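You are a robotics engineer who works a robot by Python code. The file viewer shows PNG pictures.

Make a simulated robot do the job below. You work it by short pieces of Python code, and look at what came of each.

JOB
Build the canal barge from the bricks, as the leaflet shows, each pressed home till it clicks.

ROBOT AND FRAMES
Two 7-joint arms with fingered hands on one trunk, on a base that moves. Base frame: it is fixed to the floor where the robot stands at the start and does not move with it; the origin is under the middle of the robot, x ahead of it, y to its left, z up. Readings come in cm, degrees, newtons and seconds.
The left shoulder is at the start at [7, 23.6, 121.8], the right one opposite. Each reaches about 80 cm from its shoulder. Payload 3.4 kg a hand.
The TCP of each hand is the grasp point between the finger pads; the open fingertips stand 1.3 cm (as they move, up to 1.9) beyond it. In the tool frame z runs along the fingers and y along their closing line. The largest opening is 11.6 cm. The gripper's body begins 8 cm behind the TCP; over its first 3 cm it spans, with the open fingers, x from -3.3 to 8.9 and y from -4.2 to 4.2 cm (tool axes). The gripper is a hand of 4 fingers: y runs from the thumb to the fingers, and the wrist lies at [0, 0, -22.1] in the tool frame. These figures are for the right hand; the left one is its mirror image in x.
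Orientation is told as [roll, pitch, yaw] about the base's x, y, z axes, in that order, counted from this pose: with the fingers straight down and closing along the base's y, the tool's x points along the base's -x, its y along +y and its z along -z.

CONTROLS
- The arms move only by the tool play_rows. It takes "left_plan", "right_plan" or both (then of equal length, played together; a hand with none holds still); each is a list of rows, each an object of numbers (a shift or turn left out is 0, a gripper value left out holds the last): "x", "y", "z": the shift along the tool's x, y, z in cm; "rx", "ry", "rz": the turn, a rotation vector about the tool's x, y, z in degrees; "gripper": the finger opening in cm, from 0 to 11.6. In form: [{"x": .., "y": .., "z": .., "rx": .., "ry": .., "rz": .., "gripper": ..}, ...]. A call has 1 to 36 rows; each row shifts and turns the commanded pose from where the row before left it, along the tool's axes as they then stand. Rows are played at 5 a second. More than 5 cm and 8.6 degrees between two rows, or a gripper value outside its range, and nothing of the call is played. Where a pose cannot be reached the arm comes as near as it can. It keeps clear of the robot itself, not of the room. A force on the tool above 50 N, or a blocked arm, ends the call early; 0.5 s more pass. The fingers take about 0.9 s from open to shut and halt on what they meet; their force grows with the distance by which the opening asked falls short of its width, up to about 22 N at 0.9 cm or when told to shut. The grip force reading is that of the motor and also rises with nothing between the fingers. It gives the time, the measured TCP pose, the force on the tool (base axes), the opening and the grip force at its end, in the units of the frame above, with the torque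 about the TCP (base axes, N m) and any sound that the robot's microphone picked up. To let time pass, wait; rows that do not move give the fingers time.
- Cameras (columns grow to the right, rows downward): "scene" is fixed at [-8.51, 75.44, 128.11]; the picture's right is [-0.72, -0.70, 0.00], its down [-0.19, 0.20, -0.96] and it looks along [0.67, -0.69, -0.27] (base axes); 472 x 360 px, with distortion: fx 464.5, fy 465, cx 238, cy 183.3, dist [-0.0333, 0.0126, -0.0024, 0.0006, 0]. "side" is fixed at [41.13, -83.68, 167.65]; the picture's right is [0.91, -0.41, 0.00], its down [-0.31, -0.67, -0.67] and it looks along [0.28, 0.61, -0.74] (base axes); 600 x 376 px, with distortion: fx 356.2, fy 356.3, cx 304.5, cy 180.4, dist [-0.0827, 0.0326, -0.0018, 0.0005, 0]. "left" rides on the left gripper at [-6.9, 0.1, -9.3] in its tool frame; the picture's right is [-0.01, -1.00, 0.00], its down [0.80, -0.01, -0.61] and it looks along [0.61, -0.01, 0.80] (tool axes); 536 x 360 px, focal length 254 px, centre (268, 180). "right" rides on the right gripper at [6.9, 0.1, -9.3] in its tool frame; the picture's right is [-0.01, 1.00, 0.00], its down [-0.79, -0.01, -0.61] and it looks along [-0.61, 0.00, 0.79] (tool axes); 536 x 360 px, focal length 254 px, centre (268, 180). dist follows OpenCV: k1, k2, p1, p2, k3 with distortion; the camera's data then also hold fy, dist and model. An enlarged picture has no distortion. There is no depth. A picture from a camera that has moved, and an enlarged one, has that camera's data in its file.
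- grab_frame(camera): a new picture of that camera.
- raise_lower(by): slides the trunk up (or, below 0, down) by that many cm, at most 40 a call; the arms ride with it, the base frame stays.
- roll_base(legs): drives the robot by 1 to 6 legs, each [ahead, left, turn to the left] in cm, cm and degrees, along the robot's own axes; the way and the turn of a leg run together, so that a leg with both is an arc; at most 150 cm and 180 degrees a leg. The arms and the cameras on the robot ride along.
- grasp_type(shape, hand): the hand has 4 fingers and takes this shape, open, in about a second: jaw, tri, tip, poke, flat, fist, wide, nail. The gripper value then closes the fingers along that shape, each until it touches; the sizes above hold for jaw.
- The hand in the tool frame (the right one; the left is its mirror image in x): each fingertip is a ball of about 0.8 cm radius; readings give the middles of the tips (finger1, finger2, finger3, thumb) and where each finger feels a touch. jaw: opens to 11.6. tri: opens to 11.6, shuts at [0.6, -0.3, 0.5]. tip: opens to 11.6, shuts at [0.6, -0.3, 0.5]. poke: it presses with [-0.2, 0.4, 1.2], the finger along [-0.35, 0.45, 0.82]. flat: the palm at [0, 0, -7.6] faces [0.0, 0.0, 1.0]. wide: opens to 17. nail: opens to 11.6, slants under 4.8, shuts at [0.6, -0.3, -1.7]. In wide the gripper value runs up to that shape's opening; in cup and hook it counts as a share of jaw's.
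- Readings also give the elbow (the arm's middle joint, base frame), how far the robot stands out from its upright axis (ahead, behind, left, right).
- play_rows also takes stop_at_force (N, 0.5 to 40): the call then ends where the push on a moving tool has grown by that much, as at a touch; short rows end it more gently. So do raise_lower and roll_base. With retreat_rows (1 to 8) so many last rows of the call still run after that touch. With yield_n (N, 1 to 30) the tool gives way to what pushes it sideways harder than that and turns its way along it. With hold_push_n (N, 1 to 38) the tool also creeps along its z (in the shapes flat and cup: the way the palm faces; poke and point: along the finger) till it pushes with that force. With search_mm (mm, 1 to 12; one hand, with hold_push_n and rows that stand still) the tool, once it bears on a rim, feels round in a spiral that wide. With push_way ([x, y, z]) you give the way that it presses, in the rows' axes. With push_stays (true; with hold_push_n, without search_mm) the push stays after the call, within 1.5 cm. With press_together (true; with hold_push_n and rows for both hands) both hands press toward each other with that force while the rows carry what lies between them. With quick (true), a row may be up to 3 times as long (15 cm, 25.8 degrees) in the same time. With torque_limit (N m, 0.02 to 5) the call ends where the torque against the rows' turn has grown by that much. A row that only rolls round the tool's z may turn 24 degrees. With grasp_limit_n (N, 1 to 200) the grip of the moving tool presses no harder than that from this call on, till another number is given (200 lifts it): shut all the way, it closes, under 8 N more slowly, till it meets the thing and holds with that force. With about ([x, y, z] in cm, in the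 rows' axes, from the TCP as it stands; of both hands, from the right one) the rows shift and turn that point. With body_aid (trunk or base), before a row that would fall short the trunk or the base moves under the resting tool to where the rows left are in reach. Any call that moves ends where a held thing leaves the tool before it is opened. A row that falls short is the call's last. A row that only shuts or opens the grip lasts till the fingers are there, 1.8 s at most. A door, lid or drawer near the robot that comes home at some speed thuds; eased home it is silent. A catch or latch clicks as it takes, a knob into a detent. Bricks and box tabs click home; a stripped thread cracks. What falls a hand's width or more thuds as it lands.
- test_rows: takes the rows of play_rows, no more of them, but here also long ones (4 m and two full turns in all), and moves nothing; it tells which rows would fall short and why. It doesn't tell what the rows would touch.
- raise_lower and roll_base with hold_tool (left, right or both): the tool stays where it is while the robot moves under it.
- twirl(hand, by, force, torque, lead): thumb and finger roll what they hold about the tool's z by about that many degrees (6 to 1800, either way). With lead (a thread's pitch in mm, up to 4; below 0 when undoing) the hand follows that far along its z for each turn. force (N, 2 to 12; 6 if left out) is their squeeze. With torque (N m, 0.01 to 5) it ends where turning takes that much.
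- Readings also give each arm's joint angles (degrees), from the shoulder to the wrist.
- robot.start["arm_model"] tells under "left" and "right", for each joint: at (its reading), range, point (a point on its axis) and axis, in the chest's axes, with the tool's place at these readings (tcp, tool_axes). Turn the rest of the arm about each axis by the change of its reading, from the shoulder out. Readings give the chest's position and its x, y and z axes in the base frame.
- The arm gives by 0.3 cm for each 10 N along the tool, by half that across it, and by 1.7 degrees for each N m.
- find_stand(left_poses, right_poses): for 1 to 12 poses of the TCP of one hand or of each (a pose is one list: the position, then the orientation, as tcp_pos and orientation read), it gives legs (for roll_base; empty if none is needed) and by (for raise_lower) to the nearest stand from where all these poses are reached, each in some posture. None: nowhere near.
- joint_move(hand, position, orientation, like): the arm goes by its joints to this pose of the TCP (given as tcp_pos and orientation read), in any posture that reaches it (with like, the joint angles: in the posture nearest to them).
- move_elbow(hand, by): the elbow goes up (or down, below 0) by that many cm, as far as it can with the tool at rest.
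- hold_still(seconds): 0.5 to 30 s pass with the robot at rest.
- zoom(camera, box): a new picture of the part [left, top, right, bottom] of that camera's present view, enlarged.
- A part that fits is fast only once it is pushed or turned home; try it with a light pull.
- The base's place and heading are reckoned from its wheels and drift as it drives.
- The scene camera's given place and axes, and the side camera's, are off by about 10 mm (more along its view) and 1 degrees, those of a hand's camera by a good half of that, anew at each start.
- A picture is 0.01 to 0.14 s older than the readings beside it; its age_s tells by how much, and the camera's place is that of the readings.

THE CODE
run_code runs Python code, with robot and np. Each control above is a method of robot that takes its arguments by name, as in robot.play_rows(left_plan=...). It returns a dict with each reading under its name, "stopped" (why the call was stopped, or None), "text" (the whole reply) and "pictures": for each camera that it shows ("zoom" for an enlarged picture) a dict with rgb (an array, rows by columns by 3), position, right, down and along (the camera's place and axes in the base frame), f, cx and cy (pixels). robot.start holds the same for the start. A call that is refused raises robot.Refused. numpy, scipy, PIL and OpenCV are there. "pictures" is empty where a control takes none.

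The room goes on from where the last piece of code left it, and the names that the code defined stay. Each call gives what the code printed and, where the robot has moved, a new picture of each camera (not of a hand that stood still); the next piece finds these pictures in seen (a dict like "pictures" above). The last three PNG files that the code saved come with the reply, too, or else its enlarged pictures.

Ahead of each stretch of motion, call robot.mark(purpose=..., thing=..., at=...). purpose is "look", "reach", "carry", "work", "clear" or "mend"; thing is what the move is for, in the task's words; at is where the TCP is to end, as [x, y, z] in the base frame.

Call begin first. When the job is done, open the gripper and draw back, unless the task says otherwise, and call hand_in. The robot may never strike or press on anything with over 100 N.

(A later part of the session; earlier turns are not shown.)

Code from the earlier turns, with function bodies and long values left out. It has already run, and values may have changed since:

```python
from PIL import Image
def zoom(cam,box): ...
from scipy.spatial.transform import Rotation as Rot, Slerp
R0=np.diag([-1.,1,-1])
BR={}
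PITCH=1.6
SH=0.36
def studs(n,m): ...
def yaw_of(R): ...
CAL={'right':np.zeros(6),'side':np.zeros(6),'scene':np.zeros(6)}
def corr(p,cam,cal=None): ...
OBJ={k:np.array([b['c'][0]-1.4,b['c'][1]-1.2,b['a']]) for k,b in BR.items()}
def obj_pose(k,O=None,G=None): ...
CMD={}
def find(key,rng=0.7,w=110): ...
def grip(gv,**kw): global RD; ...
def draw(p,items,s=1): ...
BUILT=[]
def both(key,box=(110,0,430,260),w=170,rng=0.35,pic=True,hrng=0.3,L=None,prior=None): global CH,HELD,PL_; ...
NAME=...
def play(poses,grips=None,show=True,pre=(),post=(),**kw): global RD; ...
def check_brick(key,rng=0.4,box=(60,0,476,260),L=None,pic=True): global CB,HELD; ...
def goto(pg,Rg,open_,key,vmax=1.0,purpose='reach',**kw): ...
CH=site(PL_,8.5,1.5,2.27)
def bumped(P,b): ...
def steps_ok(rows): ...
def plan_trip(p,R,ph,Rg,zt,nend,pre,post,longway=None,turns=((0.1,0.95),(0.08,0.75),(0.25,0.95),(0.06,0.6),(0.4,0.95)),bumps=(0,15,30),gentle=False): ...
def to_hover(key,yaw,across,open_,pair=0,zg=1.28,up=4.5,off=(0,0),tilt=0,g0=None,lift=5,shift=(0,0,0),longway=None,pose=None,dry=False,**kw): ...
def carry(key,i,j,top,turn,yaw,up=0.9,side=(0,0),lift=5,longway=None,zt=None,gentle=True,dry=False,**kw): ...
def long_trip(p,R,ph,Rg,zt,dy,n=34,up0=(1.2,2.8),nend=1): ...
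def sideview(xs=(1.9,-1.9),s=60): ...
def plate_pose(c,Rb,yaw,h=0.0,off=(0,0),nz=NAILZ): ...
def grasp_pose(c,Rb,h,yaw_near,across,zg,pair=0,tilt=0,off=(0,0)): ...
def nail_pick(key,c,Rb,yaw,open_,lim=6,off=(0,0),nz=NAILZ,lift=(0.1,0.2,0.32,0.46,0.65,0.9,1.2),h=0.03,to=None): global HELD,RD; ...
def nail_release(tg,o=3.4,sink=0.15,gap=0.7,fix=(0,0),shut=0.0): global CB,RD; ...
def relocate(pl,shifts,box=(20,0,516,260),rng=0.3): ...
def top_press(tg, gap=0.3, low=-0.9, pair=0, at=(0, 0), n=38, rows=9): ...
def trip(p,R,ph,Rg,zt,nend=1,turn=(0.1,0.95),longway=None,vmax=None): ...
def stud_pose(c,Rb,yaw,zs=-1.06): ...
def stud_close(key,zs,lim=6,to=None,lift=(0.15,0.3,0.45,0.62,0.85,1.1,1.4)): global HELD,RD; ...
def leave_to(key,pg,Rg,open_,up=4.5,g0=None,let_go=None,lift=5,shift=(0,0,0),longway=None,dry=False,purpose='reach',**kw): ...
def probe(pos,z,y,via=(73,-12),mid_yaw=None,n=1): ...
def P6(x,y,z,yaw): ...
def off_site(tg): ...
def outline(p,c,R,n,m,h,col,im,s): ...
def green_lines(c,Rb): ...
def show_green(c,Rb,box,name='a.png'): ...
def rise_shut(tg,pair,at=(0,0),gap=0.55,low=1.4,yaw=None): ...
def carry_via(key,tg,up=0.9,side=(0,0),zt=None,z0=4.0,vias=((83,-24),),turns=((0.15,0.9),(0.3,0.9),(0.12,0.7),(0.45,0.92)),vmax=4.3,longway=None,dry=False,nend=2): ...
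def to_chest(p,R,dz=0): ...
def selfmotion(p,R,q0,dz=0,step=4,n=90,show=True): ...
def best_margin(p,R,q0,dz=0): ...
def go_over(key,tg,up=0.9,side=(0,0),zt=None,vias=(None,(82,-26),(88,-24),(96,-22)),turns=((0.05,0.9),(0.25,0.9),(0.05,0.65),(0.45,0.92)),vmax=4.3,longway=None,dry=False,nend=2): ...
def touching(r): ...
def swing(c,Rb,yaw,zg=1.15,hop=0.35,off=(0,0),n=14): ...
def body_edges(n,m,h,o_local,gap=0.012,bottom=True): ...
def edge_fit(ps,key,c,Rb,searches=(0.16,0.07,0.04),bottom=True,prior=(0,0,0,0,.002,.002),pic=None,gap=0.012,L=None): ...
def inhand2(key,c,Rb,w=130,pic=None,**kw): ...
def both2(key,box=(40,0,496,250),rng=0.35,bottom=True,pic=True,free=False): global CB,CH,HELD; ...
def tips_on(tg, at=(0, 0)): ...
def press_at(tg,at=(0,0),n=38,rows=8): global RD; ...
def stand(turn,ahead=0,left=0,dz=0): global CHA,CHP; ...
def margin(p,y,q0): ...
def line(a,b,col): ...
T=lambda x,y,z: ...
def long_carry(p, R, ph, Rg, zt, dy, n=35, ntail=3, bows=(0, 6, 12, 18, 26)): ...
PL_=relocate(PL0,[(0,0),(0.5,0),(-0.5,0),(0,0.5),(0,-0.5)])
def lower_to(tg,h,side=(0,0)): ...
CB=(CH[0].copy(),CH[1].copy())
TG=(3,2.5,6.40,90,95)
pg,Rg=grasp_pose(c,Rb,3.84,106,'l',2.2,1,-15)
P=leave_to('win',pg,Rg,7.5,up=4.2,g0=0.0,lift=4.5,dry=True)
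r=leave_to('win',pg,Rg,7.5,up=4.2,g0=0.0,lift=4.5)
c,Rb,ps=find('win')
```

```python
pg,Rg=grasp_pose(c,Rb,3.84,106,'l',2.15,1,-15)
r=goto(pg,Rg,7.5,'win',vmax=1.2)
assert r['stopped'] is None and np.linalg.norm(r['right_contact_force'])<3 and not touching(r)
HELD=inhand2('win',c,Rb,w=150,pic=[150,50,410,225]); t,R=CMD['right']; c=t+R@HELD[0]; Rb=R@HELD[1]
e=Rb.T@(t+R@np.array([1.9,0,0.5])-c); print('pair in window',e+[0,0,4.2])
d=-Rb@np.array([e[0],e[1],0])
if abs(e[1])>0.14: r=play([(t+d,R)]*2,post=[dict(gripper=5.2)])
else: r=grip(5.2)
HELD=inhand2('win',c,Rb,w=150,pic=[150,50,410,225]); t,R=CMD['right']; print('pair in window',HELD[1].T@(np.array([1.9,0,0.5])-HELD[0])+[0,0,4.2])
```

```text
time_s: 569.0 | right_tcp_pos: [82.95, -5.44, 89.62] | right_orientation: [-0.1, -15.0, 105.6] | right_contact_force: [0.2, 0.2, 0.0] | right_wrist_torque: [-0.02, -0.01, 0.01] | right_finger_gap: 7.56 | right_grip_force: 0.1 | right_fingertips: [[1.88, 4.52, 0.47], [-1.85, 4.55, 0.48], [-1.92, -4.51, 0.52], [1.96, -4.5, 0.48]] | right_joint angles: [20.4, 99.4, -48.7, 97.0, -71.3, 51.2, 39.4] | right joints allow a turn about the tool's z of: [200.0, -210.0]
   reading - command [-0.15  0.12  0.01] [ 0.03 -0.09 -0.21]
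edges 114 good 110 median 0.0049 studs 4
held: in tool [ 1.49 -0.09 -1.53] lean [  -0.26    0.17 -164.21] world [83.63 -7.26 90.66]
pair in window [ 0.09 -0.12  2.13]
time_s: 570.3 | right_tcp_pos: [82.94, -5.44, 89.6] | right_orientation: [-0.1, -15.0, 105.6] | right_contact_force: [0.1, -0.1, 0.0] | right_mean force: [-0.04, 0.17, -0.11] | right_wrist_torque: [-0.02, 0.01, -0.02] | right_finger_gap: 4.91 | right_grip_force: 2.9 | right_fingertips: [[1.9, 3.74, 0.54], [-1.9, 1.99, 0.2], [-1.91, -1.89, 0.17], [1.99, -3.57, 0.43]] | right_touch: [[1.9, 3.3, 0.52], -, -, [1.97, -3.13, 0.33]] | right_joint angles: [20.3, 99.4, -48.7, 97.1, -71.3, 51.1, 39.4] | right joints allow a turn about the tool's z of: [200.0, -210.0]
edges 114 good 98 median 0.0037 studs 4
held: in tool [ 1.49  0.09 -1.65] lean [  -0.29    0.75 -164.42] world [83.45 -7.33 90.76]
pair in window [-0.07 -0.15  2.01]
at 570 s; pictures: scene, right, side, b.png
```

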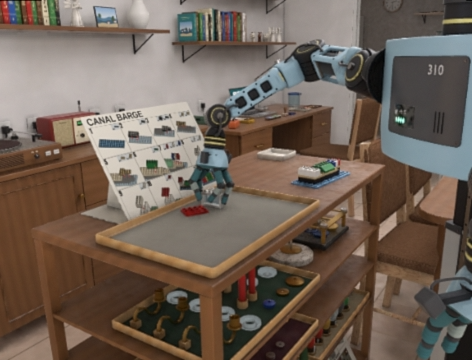

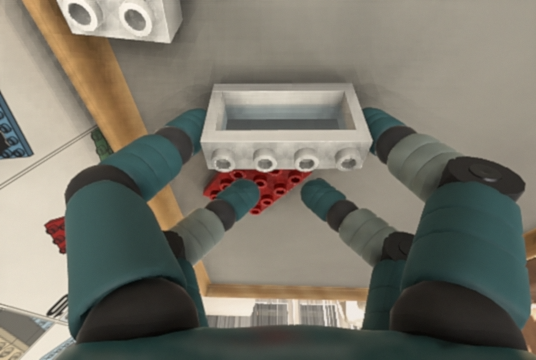

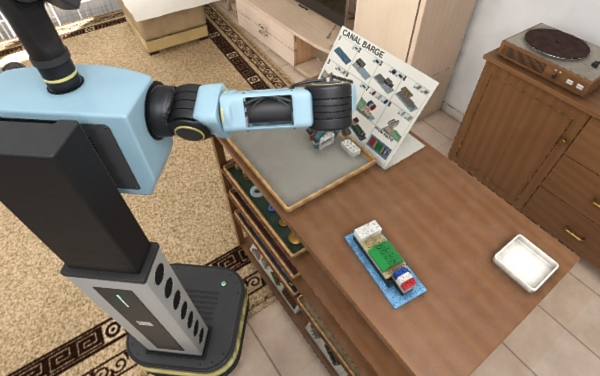

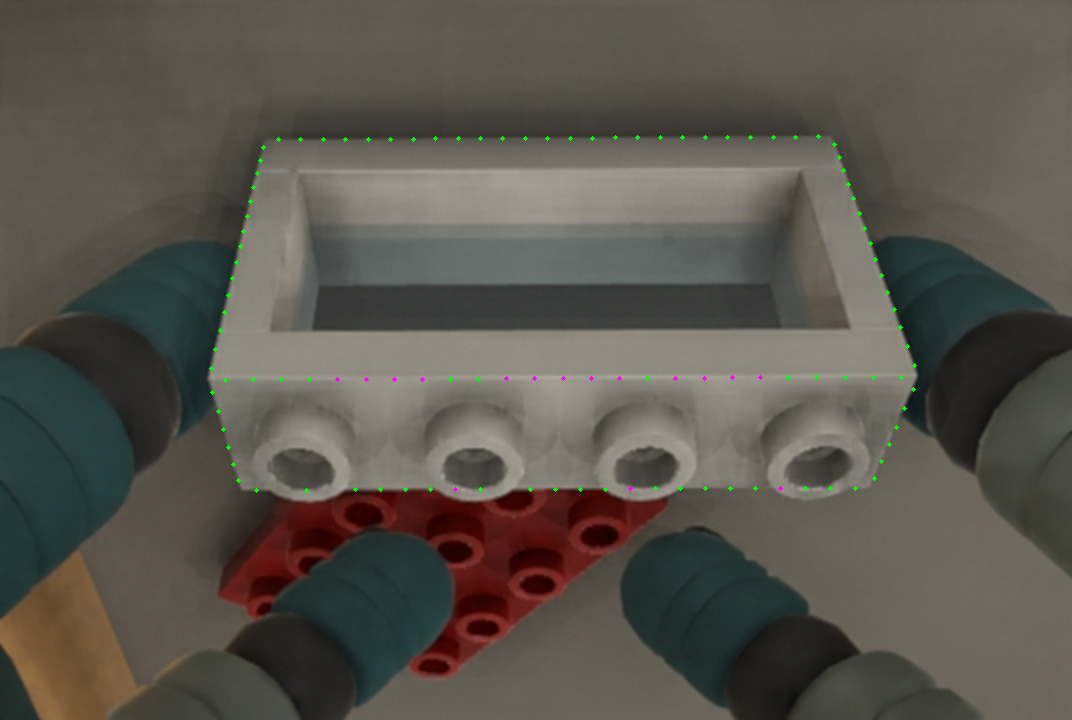

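```python
P=carry_via('win',TG,up=0.7,side=(0.6,0),z0=7,zt=98.5,nend=4,vias=(None,(88,-25)),dry=True)
for p,R in P: 
    cw=p+R@HELD[0]; l=PL_[1].T@(cw-PL_[0]); print(np.round(p,1),round(yaw_of(R@R0.T),1),'i',round(l[0]/1.6+6.5,2),'foot',round(l[2]-4.2,2))
Image.fromarray(seen['side']['rgb']).save('a.png')
```

```text
via None turn (0.15, 0.9) rows 17 slope toward [1. 0. 0.]
[83.  -5.5 89.9] 105.6 i -21.21 foot 0.05
[83.  -5.5 90.7] 105.6 i -21.21 foot 0.9
[83.  -5.6 91.3] 105.6 i -21.14 foot 1.44
[82.9 -6.7 92.5] 105.6 i -20.49 foot 2.67
[82.6 -9.1 93.8] 105.5 i -19.0 foot 3.91
[ 82.1 -12.7  94.9] 104.9 i -16.77 foot 5.02
[ 81.6 -16.7  95.7] 103.8 i -14.31 foot 5.87
[ 81.1 -20.7  96.4] 102.5 i -11.82 foot 6.53
[ 80.6 -24.8  96.9] 101.2 i -9.32 foot 7.07
[ 80.1 -28.8  97.4] 99.9 i -6.82 foot 7.5
[ 79.6 -32.9  97.7] 98.5 i -4.31 foot 7.86
[ 79.1 -37.   98. ] 97.2 i -1.8 foot 8.15
[ 78.6 -41.   98.2] 95.9 i 0.72 foot 8.34
[ 78.1 -44.8  97.9] 95.0 i 3.03 foot 8.06
[ 78.  -45.4  95.4] 94.5 i 3.38 foot 5.51
[ 78.  -45.4  93.8] 94.4 i 3.38 foot 3.86
[ 78.  -45.4  93.2] 94.4 i 3.38 foot 3.31
at 570 s; pictures: scene, side, a.png
```

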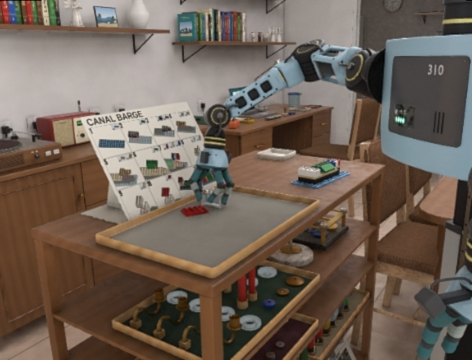

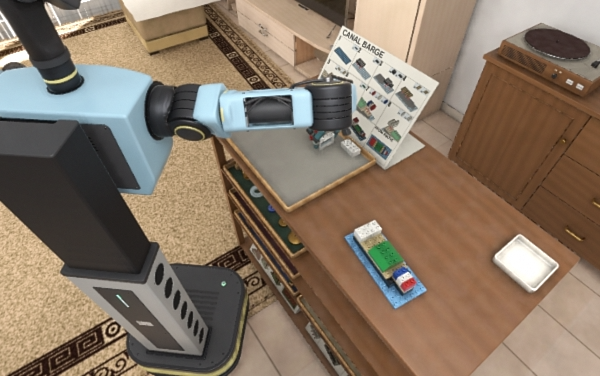

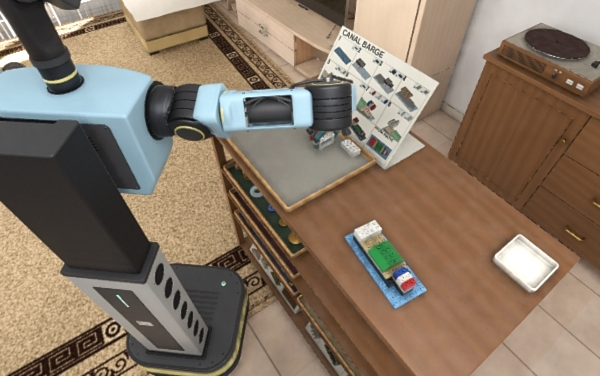

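```python
r=carry_via('win',TG,up=0.7,side=(0.6,0),z0=7,zt=98,nend=4,vias=(None,(88,-25)),vmax=3.9)
def both3(key,box=(90,0,470,250),bottom=True,free=False,pic=(150,50,410,225)):
    global HELD,CH,CB
    both(None,box=box,w=140,pic=False); t,Rt=CMD['right']
    c0,R0_=(CB if free else (t+Rt@HELD[0],Rt@HELD[1]))
    HELD=inhand2(key,c0,R0_,w=150,bottom=bottom,pic=list(pic)); CH=(t+Rt@HELD[0],Rt@HELD[1]); CB=(CH[0].copy(),CH[1].copy()); c2,R2=PL_
    base=R2.T@(CH[0]-CH[1][:,2]*(BR[key]['h']+SH)-c2)
    print('top off',np.round(off_site(TG),3).tolist(),'foot off',np.round([base[0]-(TG[0]-6.5)*PITCH,base[1]-(TG[1]-2.5)*PITCH],3).tolist(),'turn',Rot.from_matrix(R2.T@CH[1]).as_euler('ZYX',degrees=True))
    Image.fromarray(zoom('scene',[293,145,343,183])['rgb']).resize((944,720),Image.BICUBIC).save('a.png')
both3('win')
```

```text
via None turn (0.15, 0.9) rows 18 slope toward [1. 0. 0.]
time_s: 575.6 | right_tcp_pos: [78.19, -45.38, 93.5] | right_orientation: [1.0, -14.6, 94.8] | right_contact_force: [0.2, -0.7, -0.5] | right_wrist_torque: [-0.01, 0.02, -0.01] | right_finger_gap: 5.26 | right_grip_force: 1.5 | right_fingertips: [[2.01, 3.94, 0.47], [-1.84, 2.93, 0.41], [-1.93, -2.84, 0.47], [1.82, -3.53, 0.5]] | right_touch: [[1.89, 3.31, 0.5], -, -, [1.87, -3.08, 0.5]] | right_joint angles: [55.9, 140.3, -110.1, 87.8, -39.1, 57.7, -21.6] | right joints allow a turn about the tool's z of: [240.0, -160.0]
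   reading - command [ 0.18 -0.02  0.3 ] [-0.15  0.36  0.47]
model: studs 8 res 0.0049 moved [-0.14  0.08  0.05] lean [  0.29  -0.   -85.52]
edges 111 good 104 median 0.0034 studs 4
held: in tool [ 1.52  0.09 -1.62] lean [  -0.39   -0.81 -174.79] world [ 78.15 -47.33  94.72]
top off [0.797, 0.236, 1.343] foot off [0.769, 0.154] turn [-89.27  -1.11  -0.4 ]
at 576 s; pictures: scene, right, side, b.png, a.png
```

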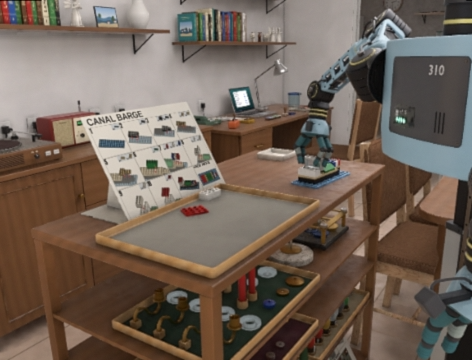

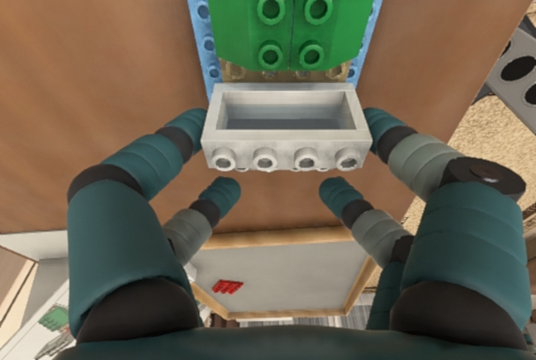

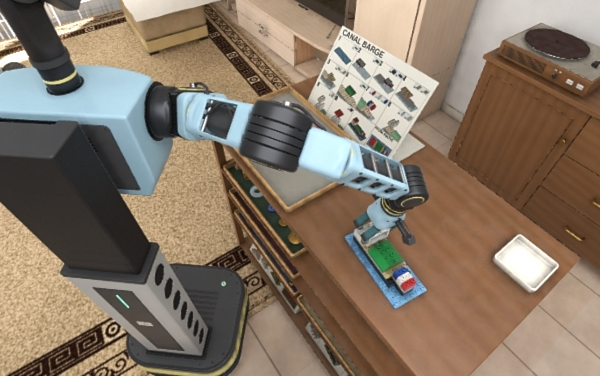

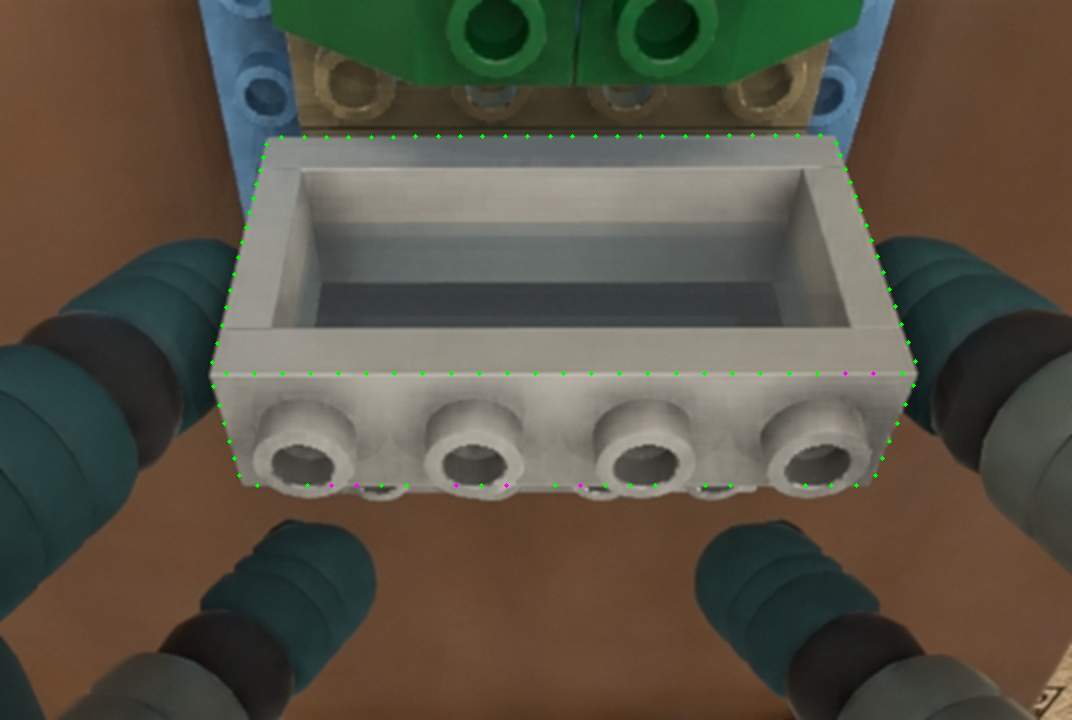

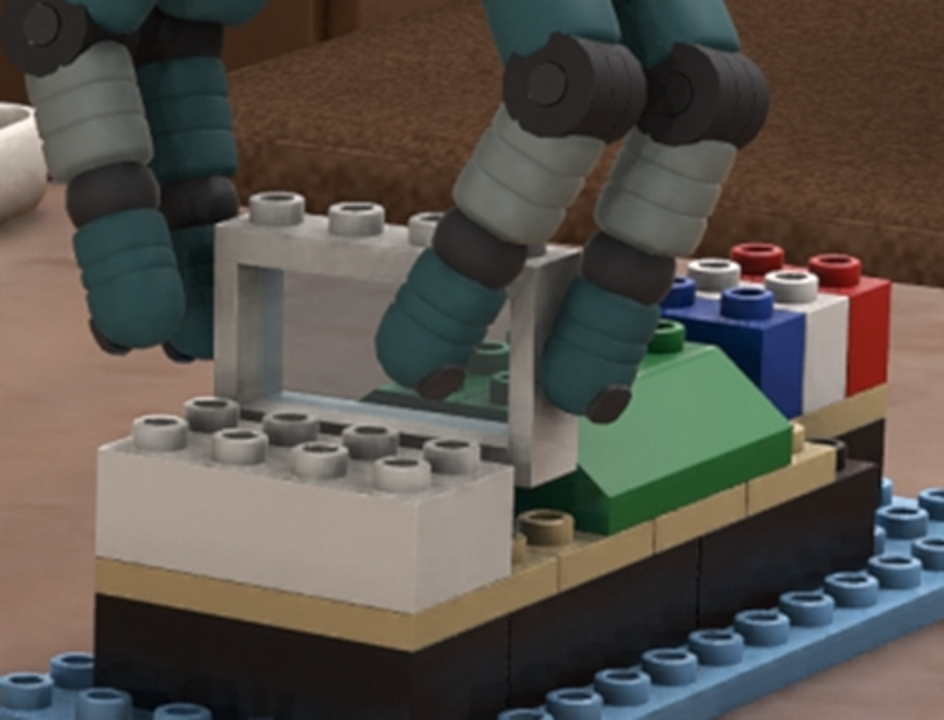

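```python
r=lower_to(TG,0.62,side=(0.06,0))
both3('win')
```

```text
time_s: 576.9 | right_tcp_pos: [77.83, -44.78, 92.67] | right_orientation: [-0.5, -14.2, 94.4] | right_contact_force: [0.7, -0.3, 0.0] | right_wrist_torque: [-0.01, 0.0, 0.02] | right_finger_gap: 5.38 | right_grip_force: 4.8 | right_fingertips: [[2.01, 3.94, 0.47], [-1.93, 2.99, 0.41], [-1.96, -3.02, 0.46], [1.82, -3.53, 0.5]] | right_touch: [[1.92, 3.25, 0.43], -, -, [1.78, -3.0, 0.53]] | right_joint angles: [55.6, 141.1, -110.8, 91.0, -39.7, 53.6, -20.2] | right joints allow a turn about the tool's z of: [250.0, -160.0]
   reading - command [ 0.01 -0.04 -0.13] [-0.19 -0.37 -0.09]
model: studs 5 res 0.0059 moved [-0.    0.09 -0.03] lean [ -0.01  -0.01 -85.54]
edges 114 good 108 median 0.0034 studs 4
held: in tool [ 1.52  0.12 -1.6 ] lean [   0.32    0.46 -175.62] world [ 77.86 -46.55  93.85]
top off [0.081, -0.036, 0.503] foot off [0.104, -0.001] turn [-90.08   0.48   0.31]
at 577 s; pictures: scene, right, side, b.png, a.png
```

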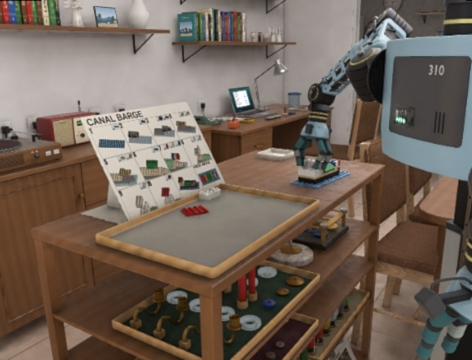

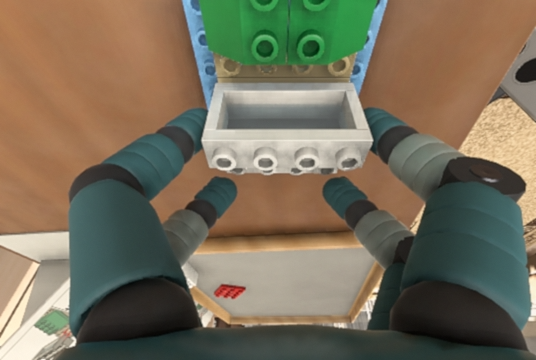

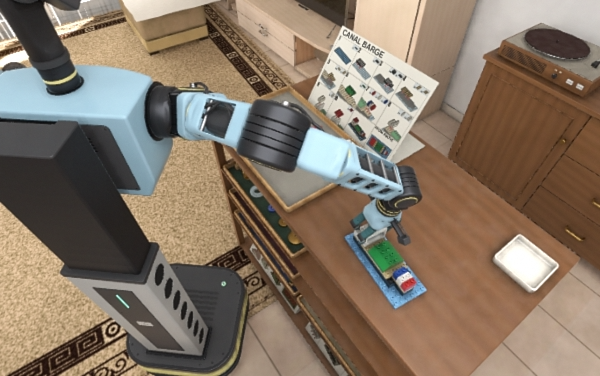

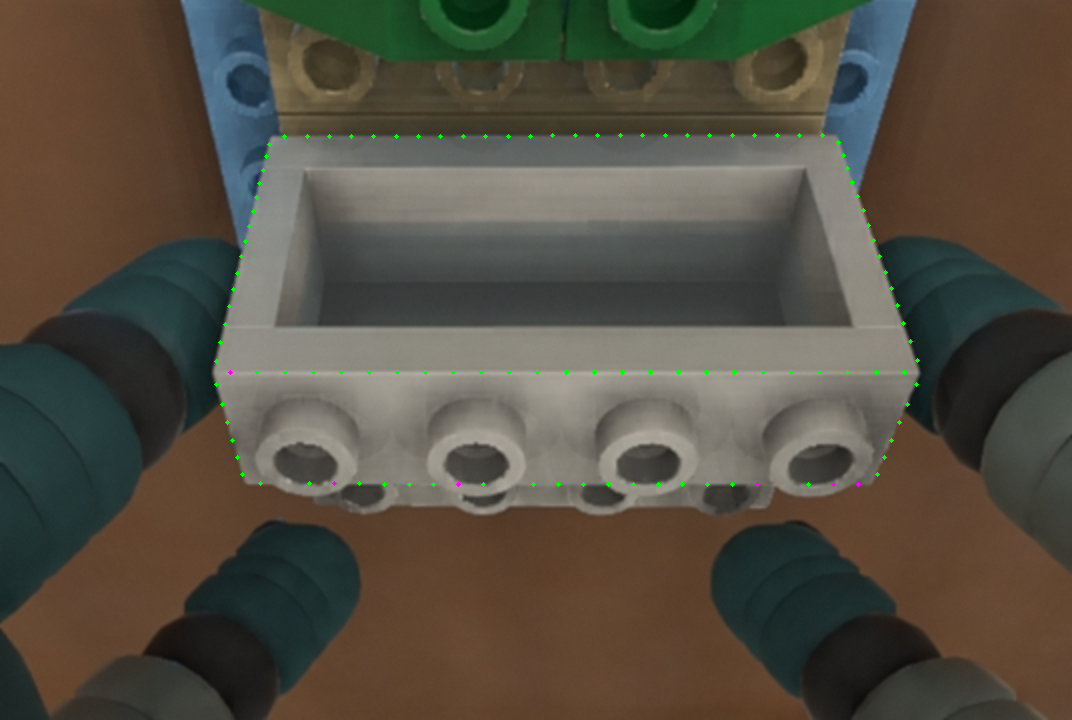

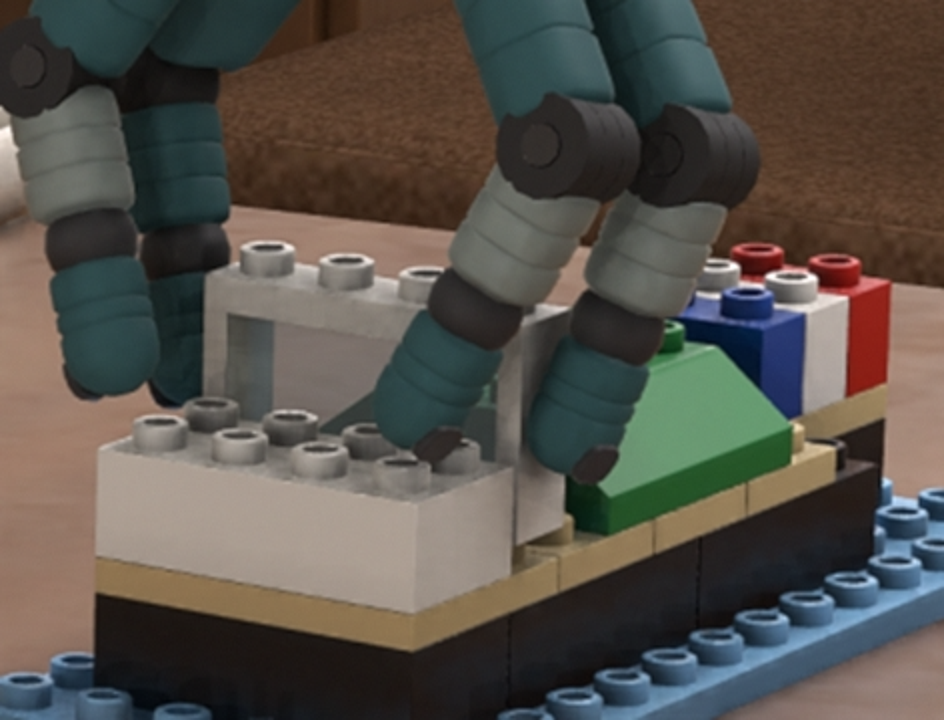

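```python
p,R=CMD['right']; d=PL_[1]@np.array([-0.125,0.01,0])
r=play([(p+d*.7,R),(p+d,R),(p+d-[0,0,0.12],R),(p+d-[0,0,0.25],R)])
both3('win')
```

```text
time_s: 578.4 | right_tcp_pos: [77.83, -44.52, 92.41] | right_orientation: [-0.5, -14.2, 94.4] | right_contact_force: [0.3, -0.1, 3.9] | right_wrist_torque: [-0.05, 0.02, 0.0] | right_finger_gap: 5.26 | right_grip_force: 0.9 | right_fingertips: [[2.01, 3.94, 0.47], [-1.85, 2.78, 0.34], [-1.86, -2.76, 0.41], [1.82, -3.53, 0.5]] | right_touch: [[1.85, 3.36, 0.5], -, -, [1.91, -3.12, 0.48]] | right_joint angles: [55.6, 140.7, -111.1, 91.1, -39.8, 53.1, -19.9] | right joints allow a turn about the tool's z of: [250.0, -160.0]
   reading - command [-0.02  0.04 -0.01] [ 0.08 -0.08  0.04]
model: studs 6 res 0.0087 moved [0.08 0.04 0.09] lean [  0.12  -0.   -85.56]
edges 116 good 108 median 0.0049 studs 4
held: in tool [ 1.49  0.08 -1.67] lean [   1.02    0.37 -175.64] world [ 77.94 -46.37  93.76]
top off [-0.056, -0.011, 0.322] foot off [0.019, 0.007] turn [-90.08   0.25   1.02]
at 578 s; pictures: scene, side, b.png, a.png
```

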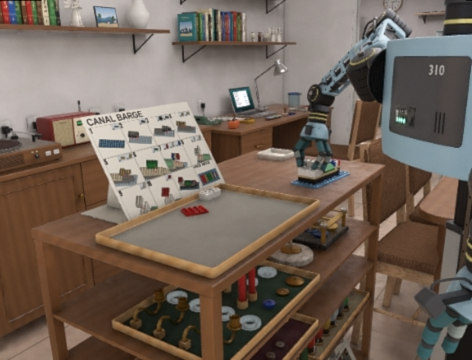

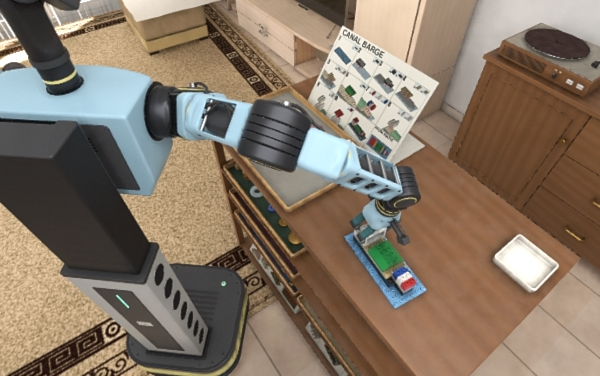

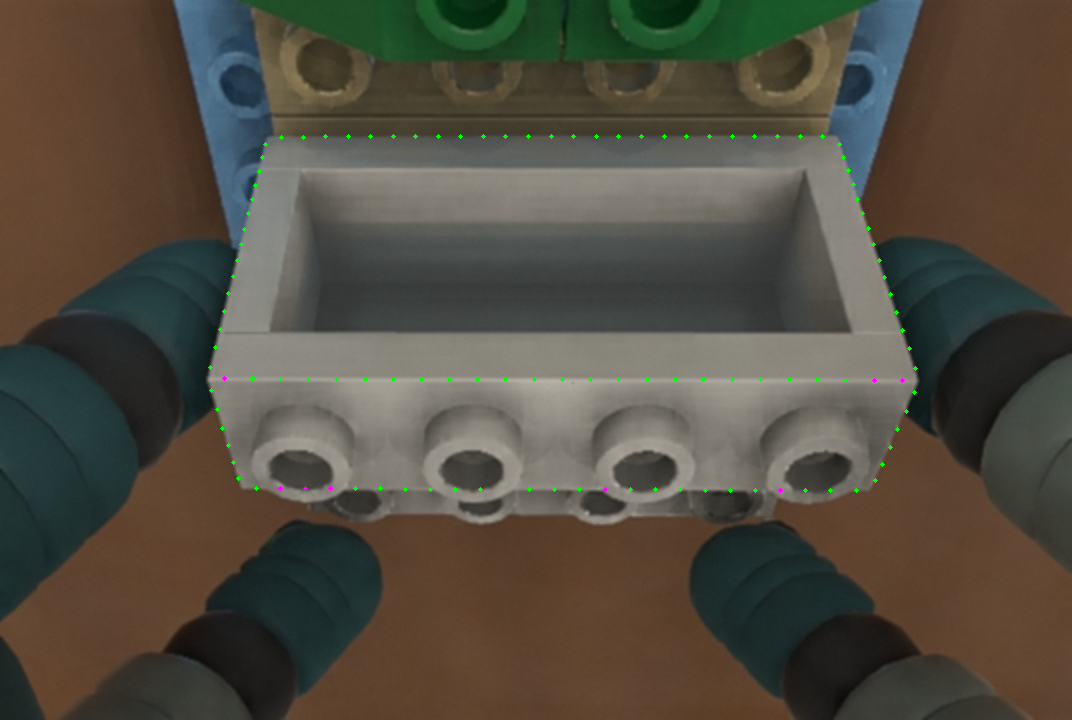

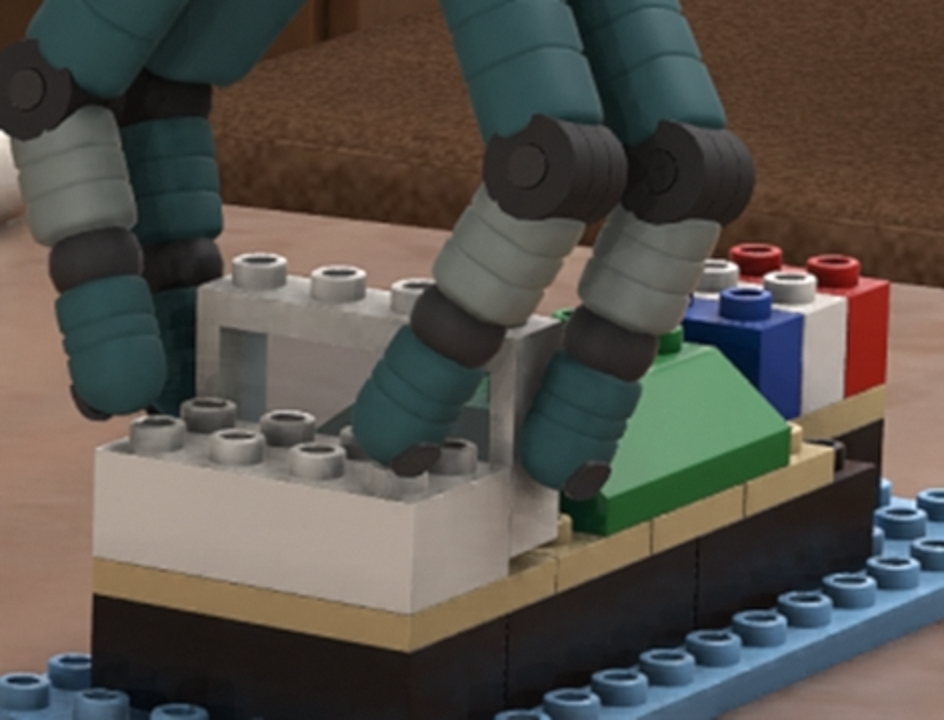

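```python
robot.mark(purpose='work',thing=NAME['win'],at=np.round(CMD['right'][0]+[0,0,2.3],1).tolist())
r=grip(7.8); assert not touching(r)
both3('win',free=True)
o=off_site(TG)
if np.abs(o[:2]).max()<0.14 and o[2]<0.42:
    r=rise_shut(TG,1,gap=0.6,yaw=yaw_of(PL_[1])+180)
    if r['right_grip_force']<15: r=grip(0.0)
    both(None,box=(90,0,470,250),w=140,pic=False); print('tips',tips_on(TG))
    Image.fromarray(zoom('right',[150,20,410,195])['rgb']).resize((1072,720),Image.BICUBIC).save('c.png')
```

```text
time_s: 579.7 | right_tcp_pos: [77.84, -44.58, 92.35] | right_orientation: [-0.5, -14.2, 94.4] | right_contact_force: [0.3, 0.5, 0.1] | right_mean force: [0.14, -0.07, 1.03] | right_wrist_torque: [0.03, 0.01, 0.0] | right_finger_gap: 7.9 | right_grip_force: 0.0 | right_fingertips: [[1.85, 4.73, 0.57], [-1.92, 4.64, 0.58], [-1.91, -4.64, 0.51], [1.89, -4.61, 0.47]] | right_joint angles: [55.7, 140.7, -111.2, 91.1, -39.8, 53.1, -20.0] | right joints allow a turn about the tool's z of: [250.0, -160.0]
model: studs 6 res 0.0051 moved [-0.09 -0.11 -0.03] lean [  0.03  -0.01 -85.66]
edges 115 good 108 median 0.0046 studs 4
held: in tool [ 1.46  0.1  -1.76] lean [   1.12    0.34 -175.67] world [ 77.86 -46.47  93.71]
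top off [-0.062, -0.019, 0.308] foot off [0.02, 0.003] turn [-90.01   0.3    1.12]
time_s: 584.6 | right_tcp_pos: [77.94, -44.76, 95.78] | right_orientation: [0.2, -0.2, 94.3] | right_contact_force: [0.0, 0.1, 0.9] | right_wrist_torque: [0.03, -0.02, -0.03] | right_finger_gap: 0.0 | right_grip_force: 21.7 | right_fingertips: [[2.0, 0.54, 0.53], [-1.85, 0.72, 0.38], [-1.81, -0.32, 0.41], [1.94, -0.31, 0.43]] | right_joint angles: [39.8, 144.0, -101.3, 102.7, -48.8, 46.2, -4.9] | right joints allow a turn about the tool's z of: [250.0, -170.0]
   reading - command [ 0.2  -0.12  0.03] [ 0.18  0.21 -0.04]
model: studs 10 res 0.0041 moved [ 0.02 -0.03 -0.1 ] lean [ -0.     0.   -85.61]
tips [0.   0.02 1.58]
at 585 s; pictures: scene, right, side, b.png, a.png, c.png
```

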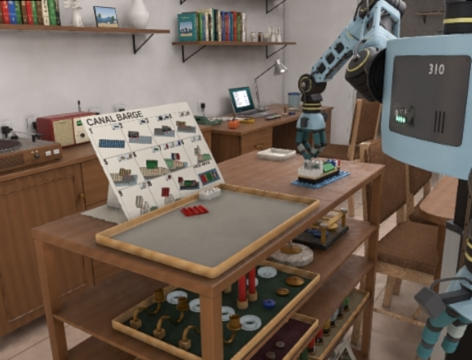

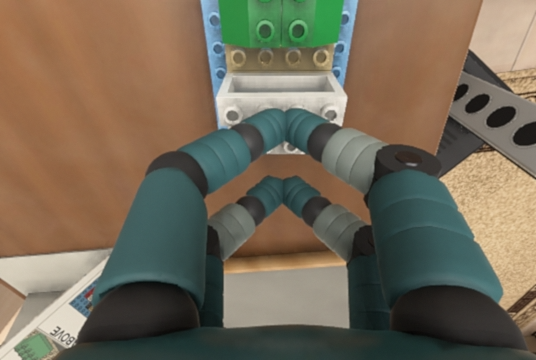

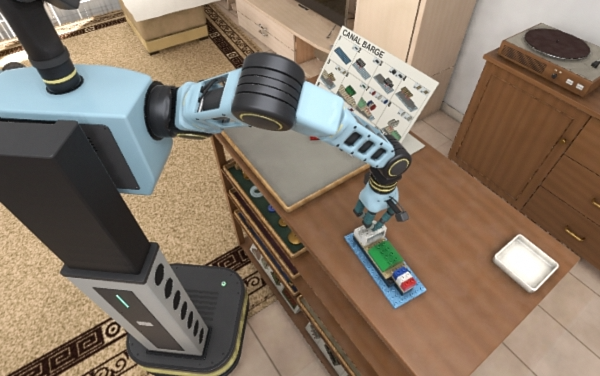

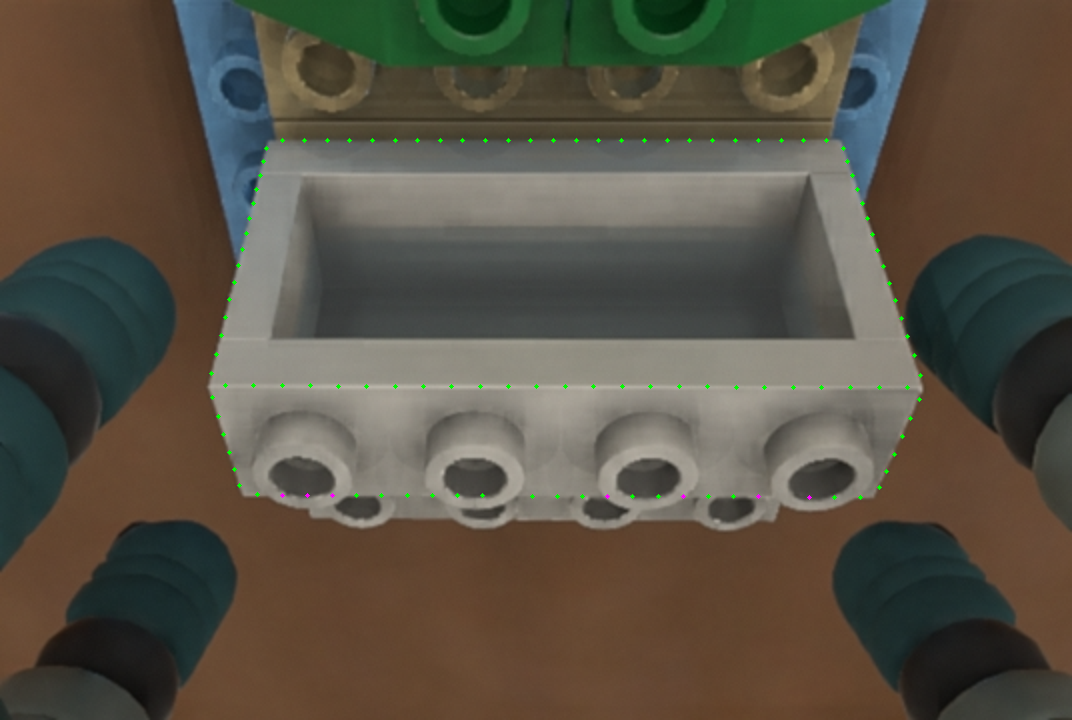

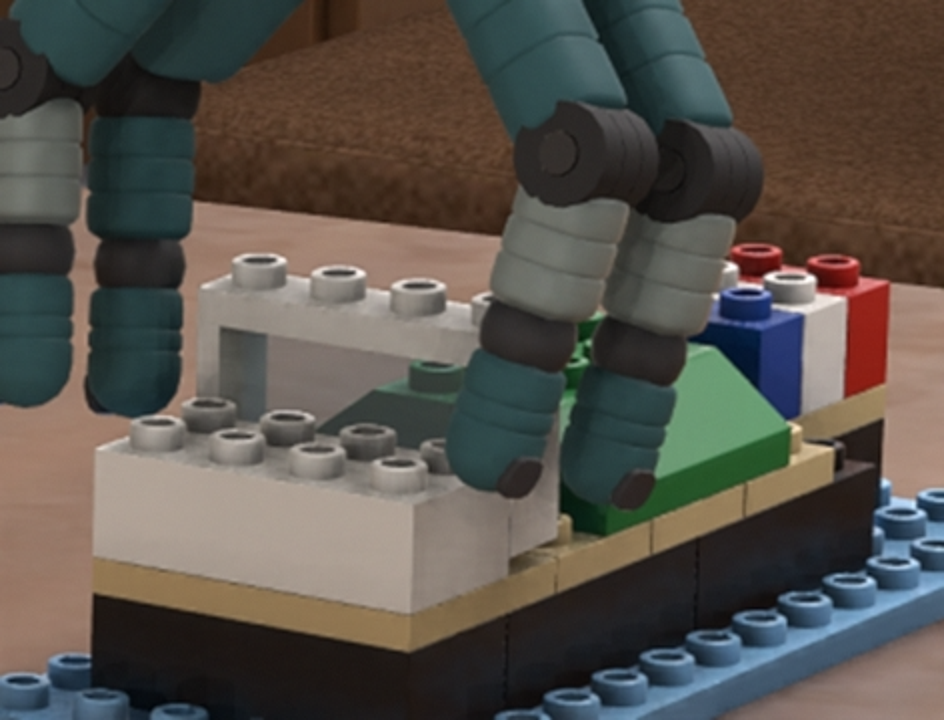

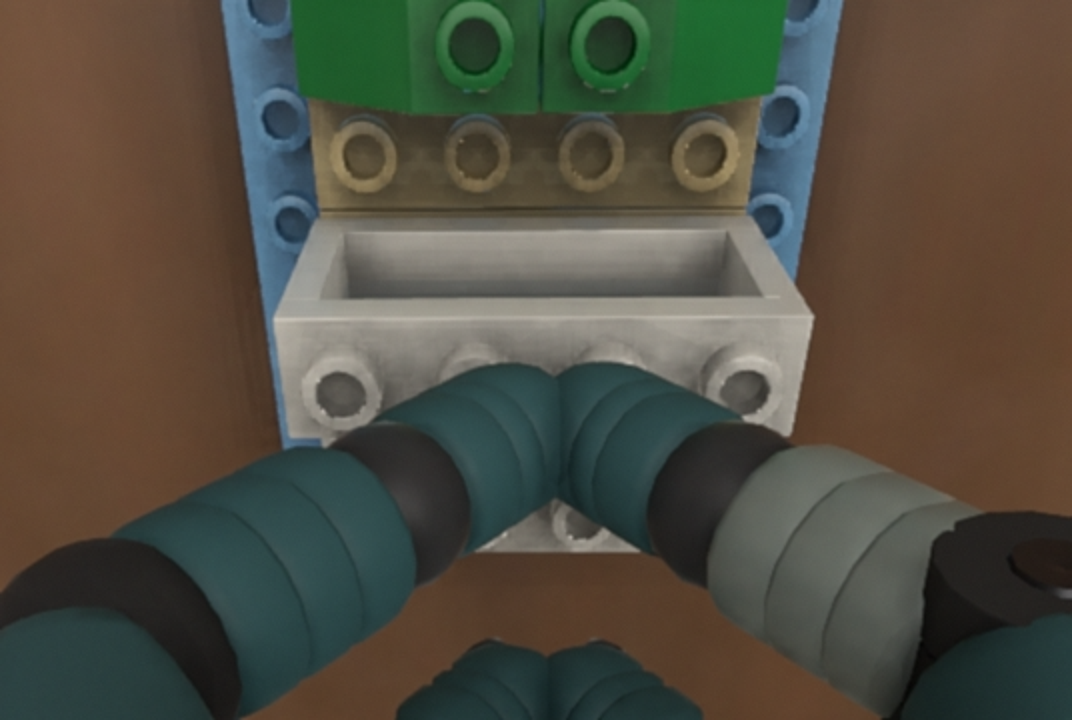

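```python
r=press_at(TG,rows=9)
both(None,box=(90,0,470,250),w=140,pic=False); print('tips',tips_on(TG))
Image.fromarray(zoom('right',[150,20,410,195])['rgb']).resize((1072,720),Image.BICUBIC).save('a.png')
Image.fromarray(zoom('scene',[293,145,343,183])['rgb']).resize((944,720),Image.BICUBIC).save('b.png')
```

```text
time_s: 586.8 | right_tcp_pos: [77.64, -44.57, 94.47] | right_orientation: [-0.2, 1.2, 94.2] | right_contact_force: [-1.8, 0.7, 35.9] | right_mean force: [-0.97, -0.77, 22.85] | right_wrist_torque: [-0.58, 0.06, -0.05] | right_finger_gap: 0.0 | right_grip_force: 22.1 | right_fingertips: [[1.91, 0.47, 0.22], [-1.82, 0.67, 0.39], [-1.81, -0.32, 0.41], [1.85, -0.36, 0.43]] | right_joint angles: [39.1, 141.1, -102.7, 101.6, -49.8, 43.6, -3.6] | right joints allow a turn about the tool's z of: [250.0, -170.0] | heard: click
model: studs 12 res 0.0064 moved [-0.04  0.06  0.06] lean [ -0.01  -0.07 -85.64]
tips [ 0.06 -0.16  0.44]
at 587 s; pictures: scene, right, side, a.png, b.png
```

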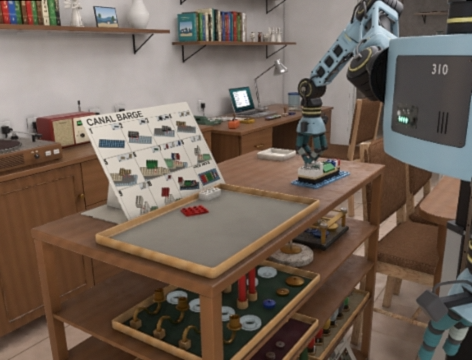

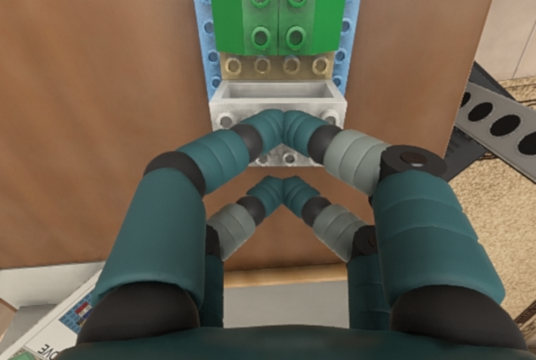

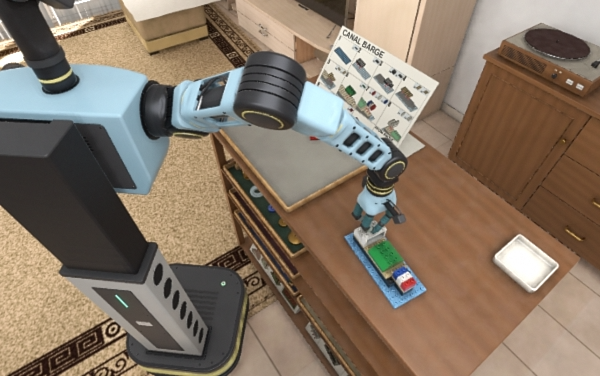

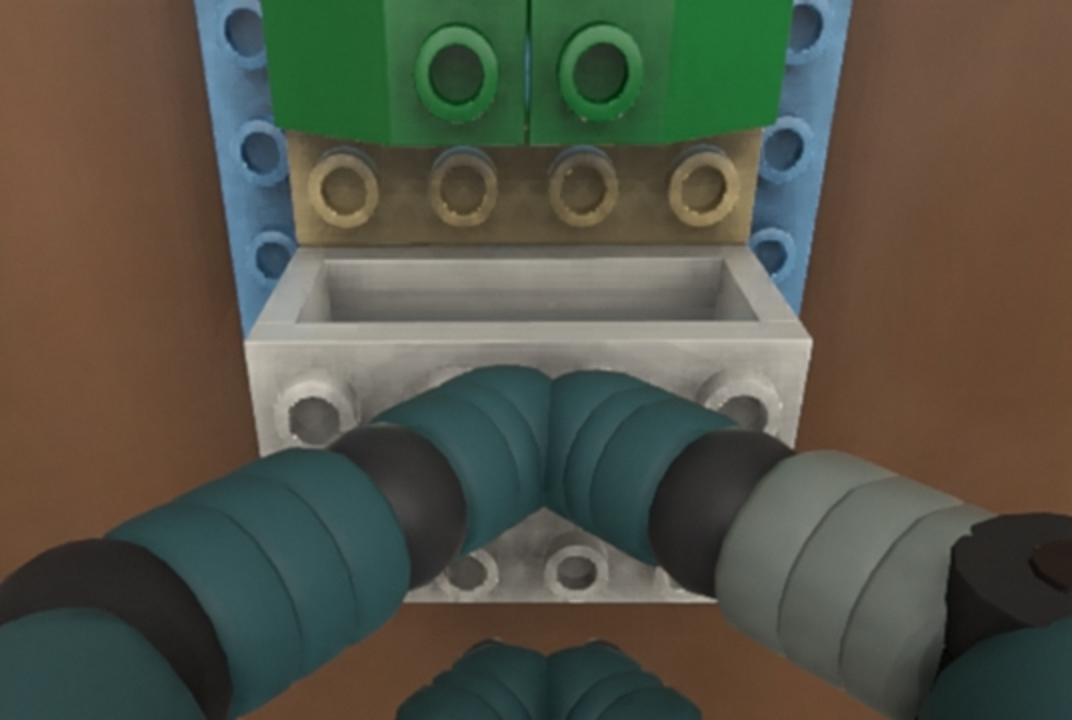

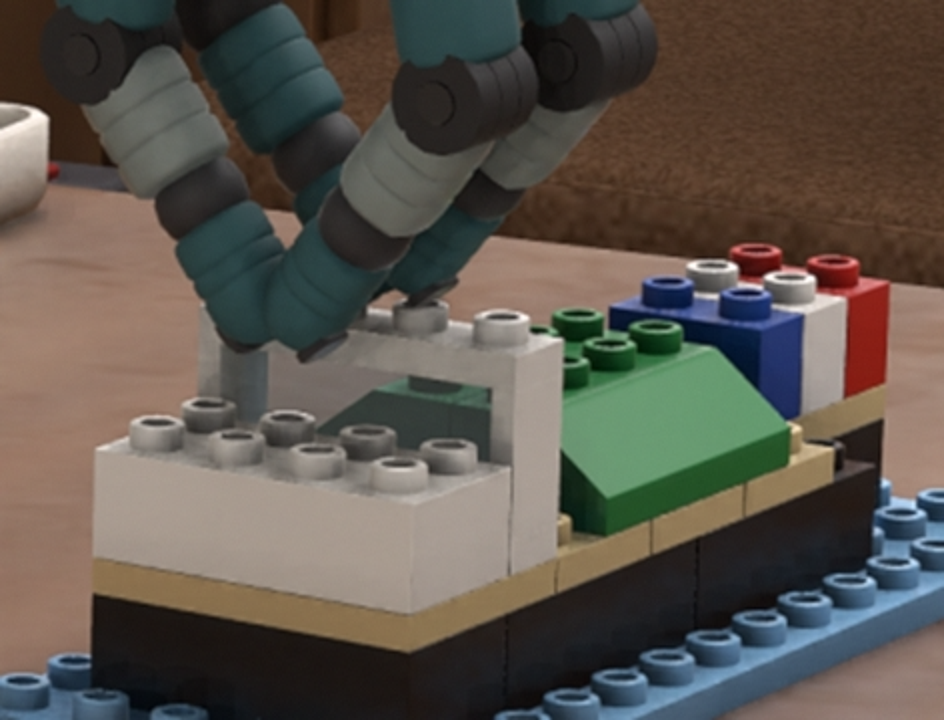

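```python
BUILT.append(dict(key='win',i=(3,3),j=(1,4),top=6.40)); OBJ.pop('win')
print(CAL.keys())
zs=corr(zoom('side',[290,10,450,180]),'side'); zc=corr(zoom('scene',[70,90,240,230]),'scene')
Image.fromarray(zs['rgb']).resize((1200,752),Image.BICUBIC).save('a.png'); Image.fromarray(zc['rgb']).resize((944,720),Image.BICUBIC).save('b.png')
```

```text
dict_keys(['right', 'side', 'scene'])
at 587 s; pictures: a.png, b.png
```

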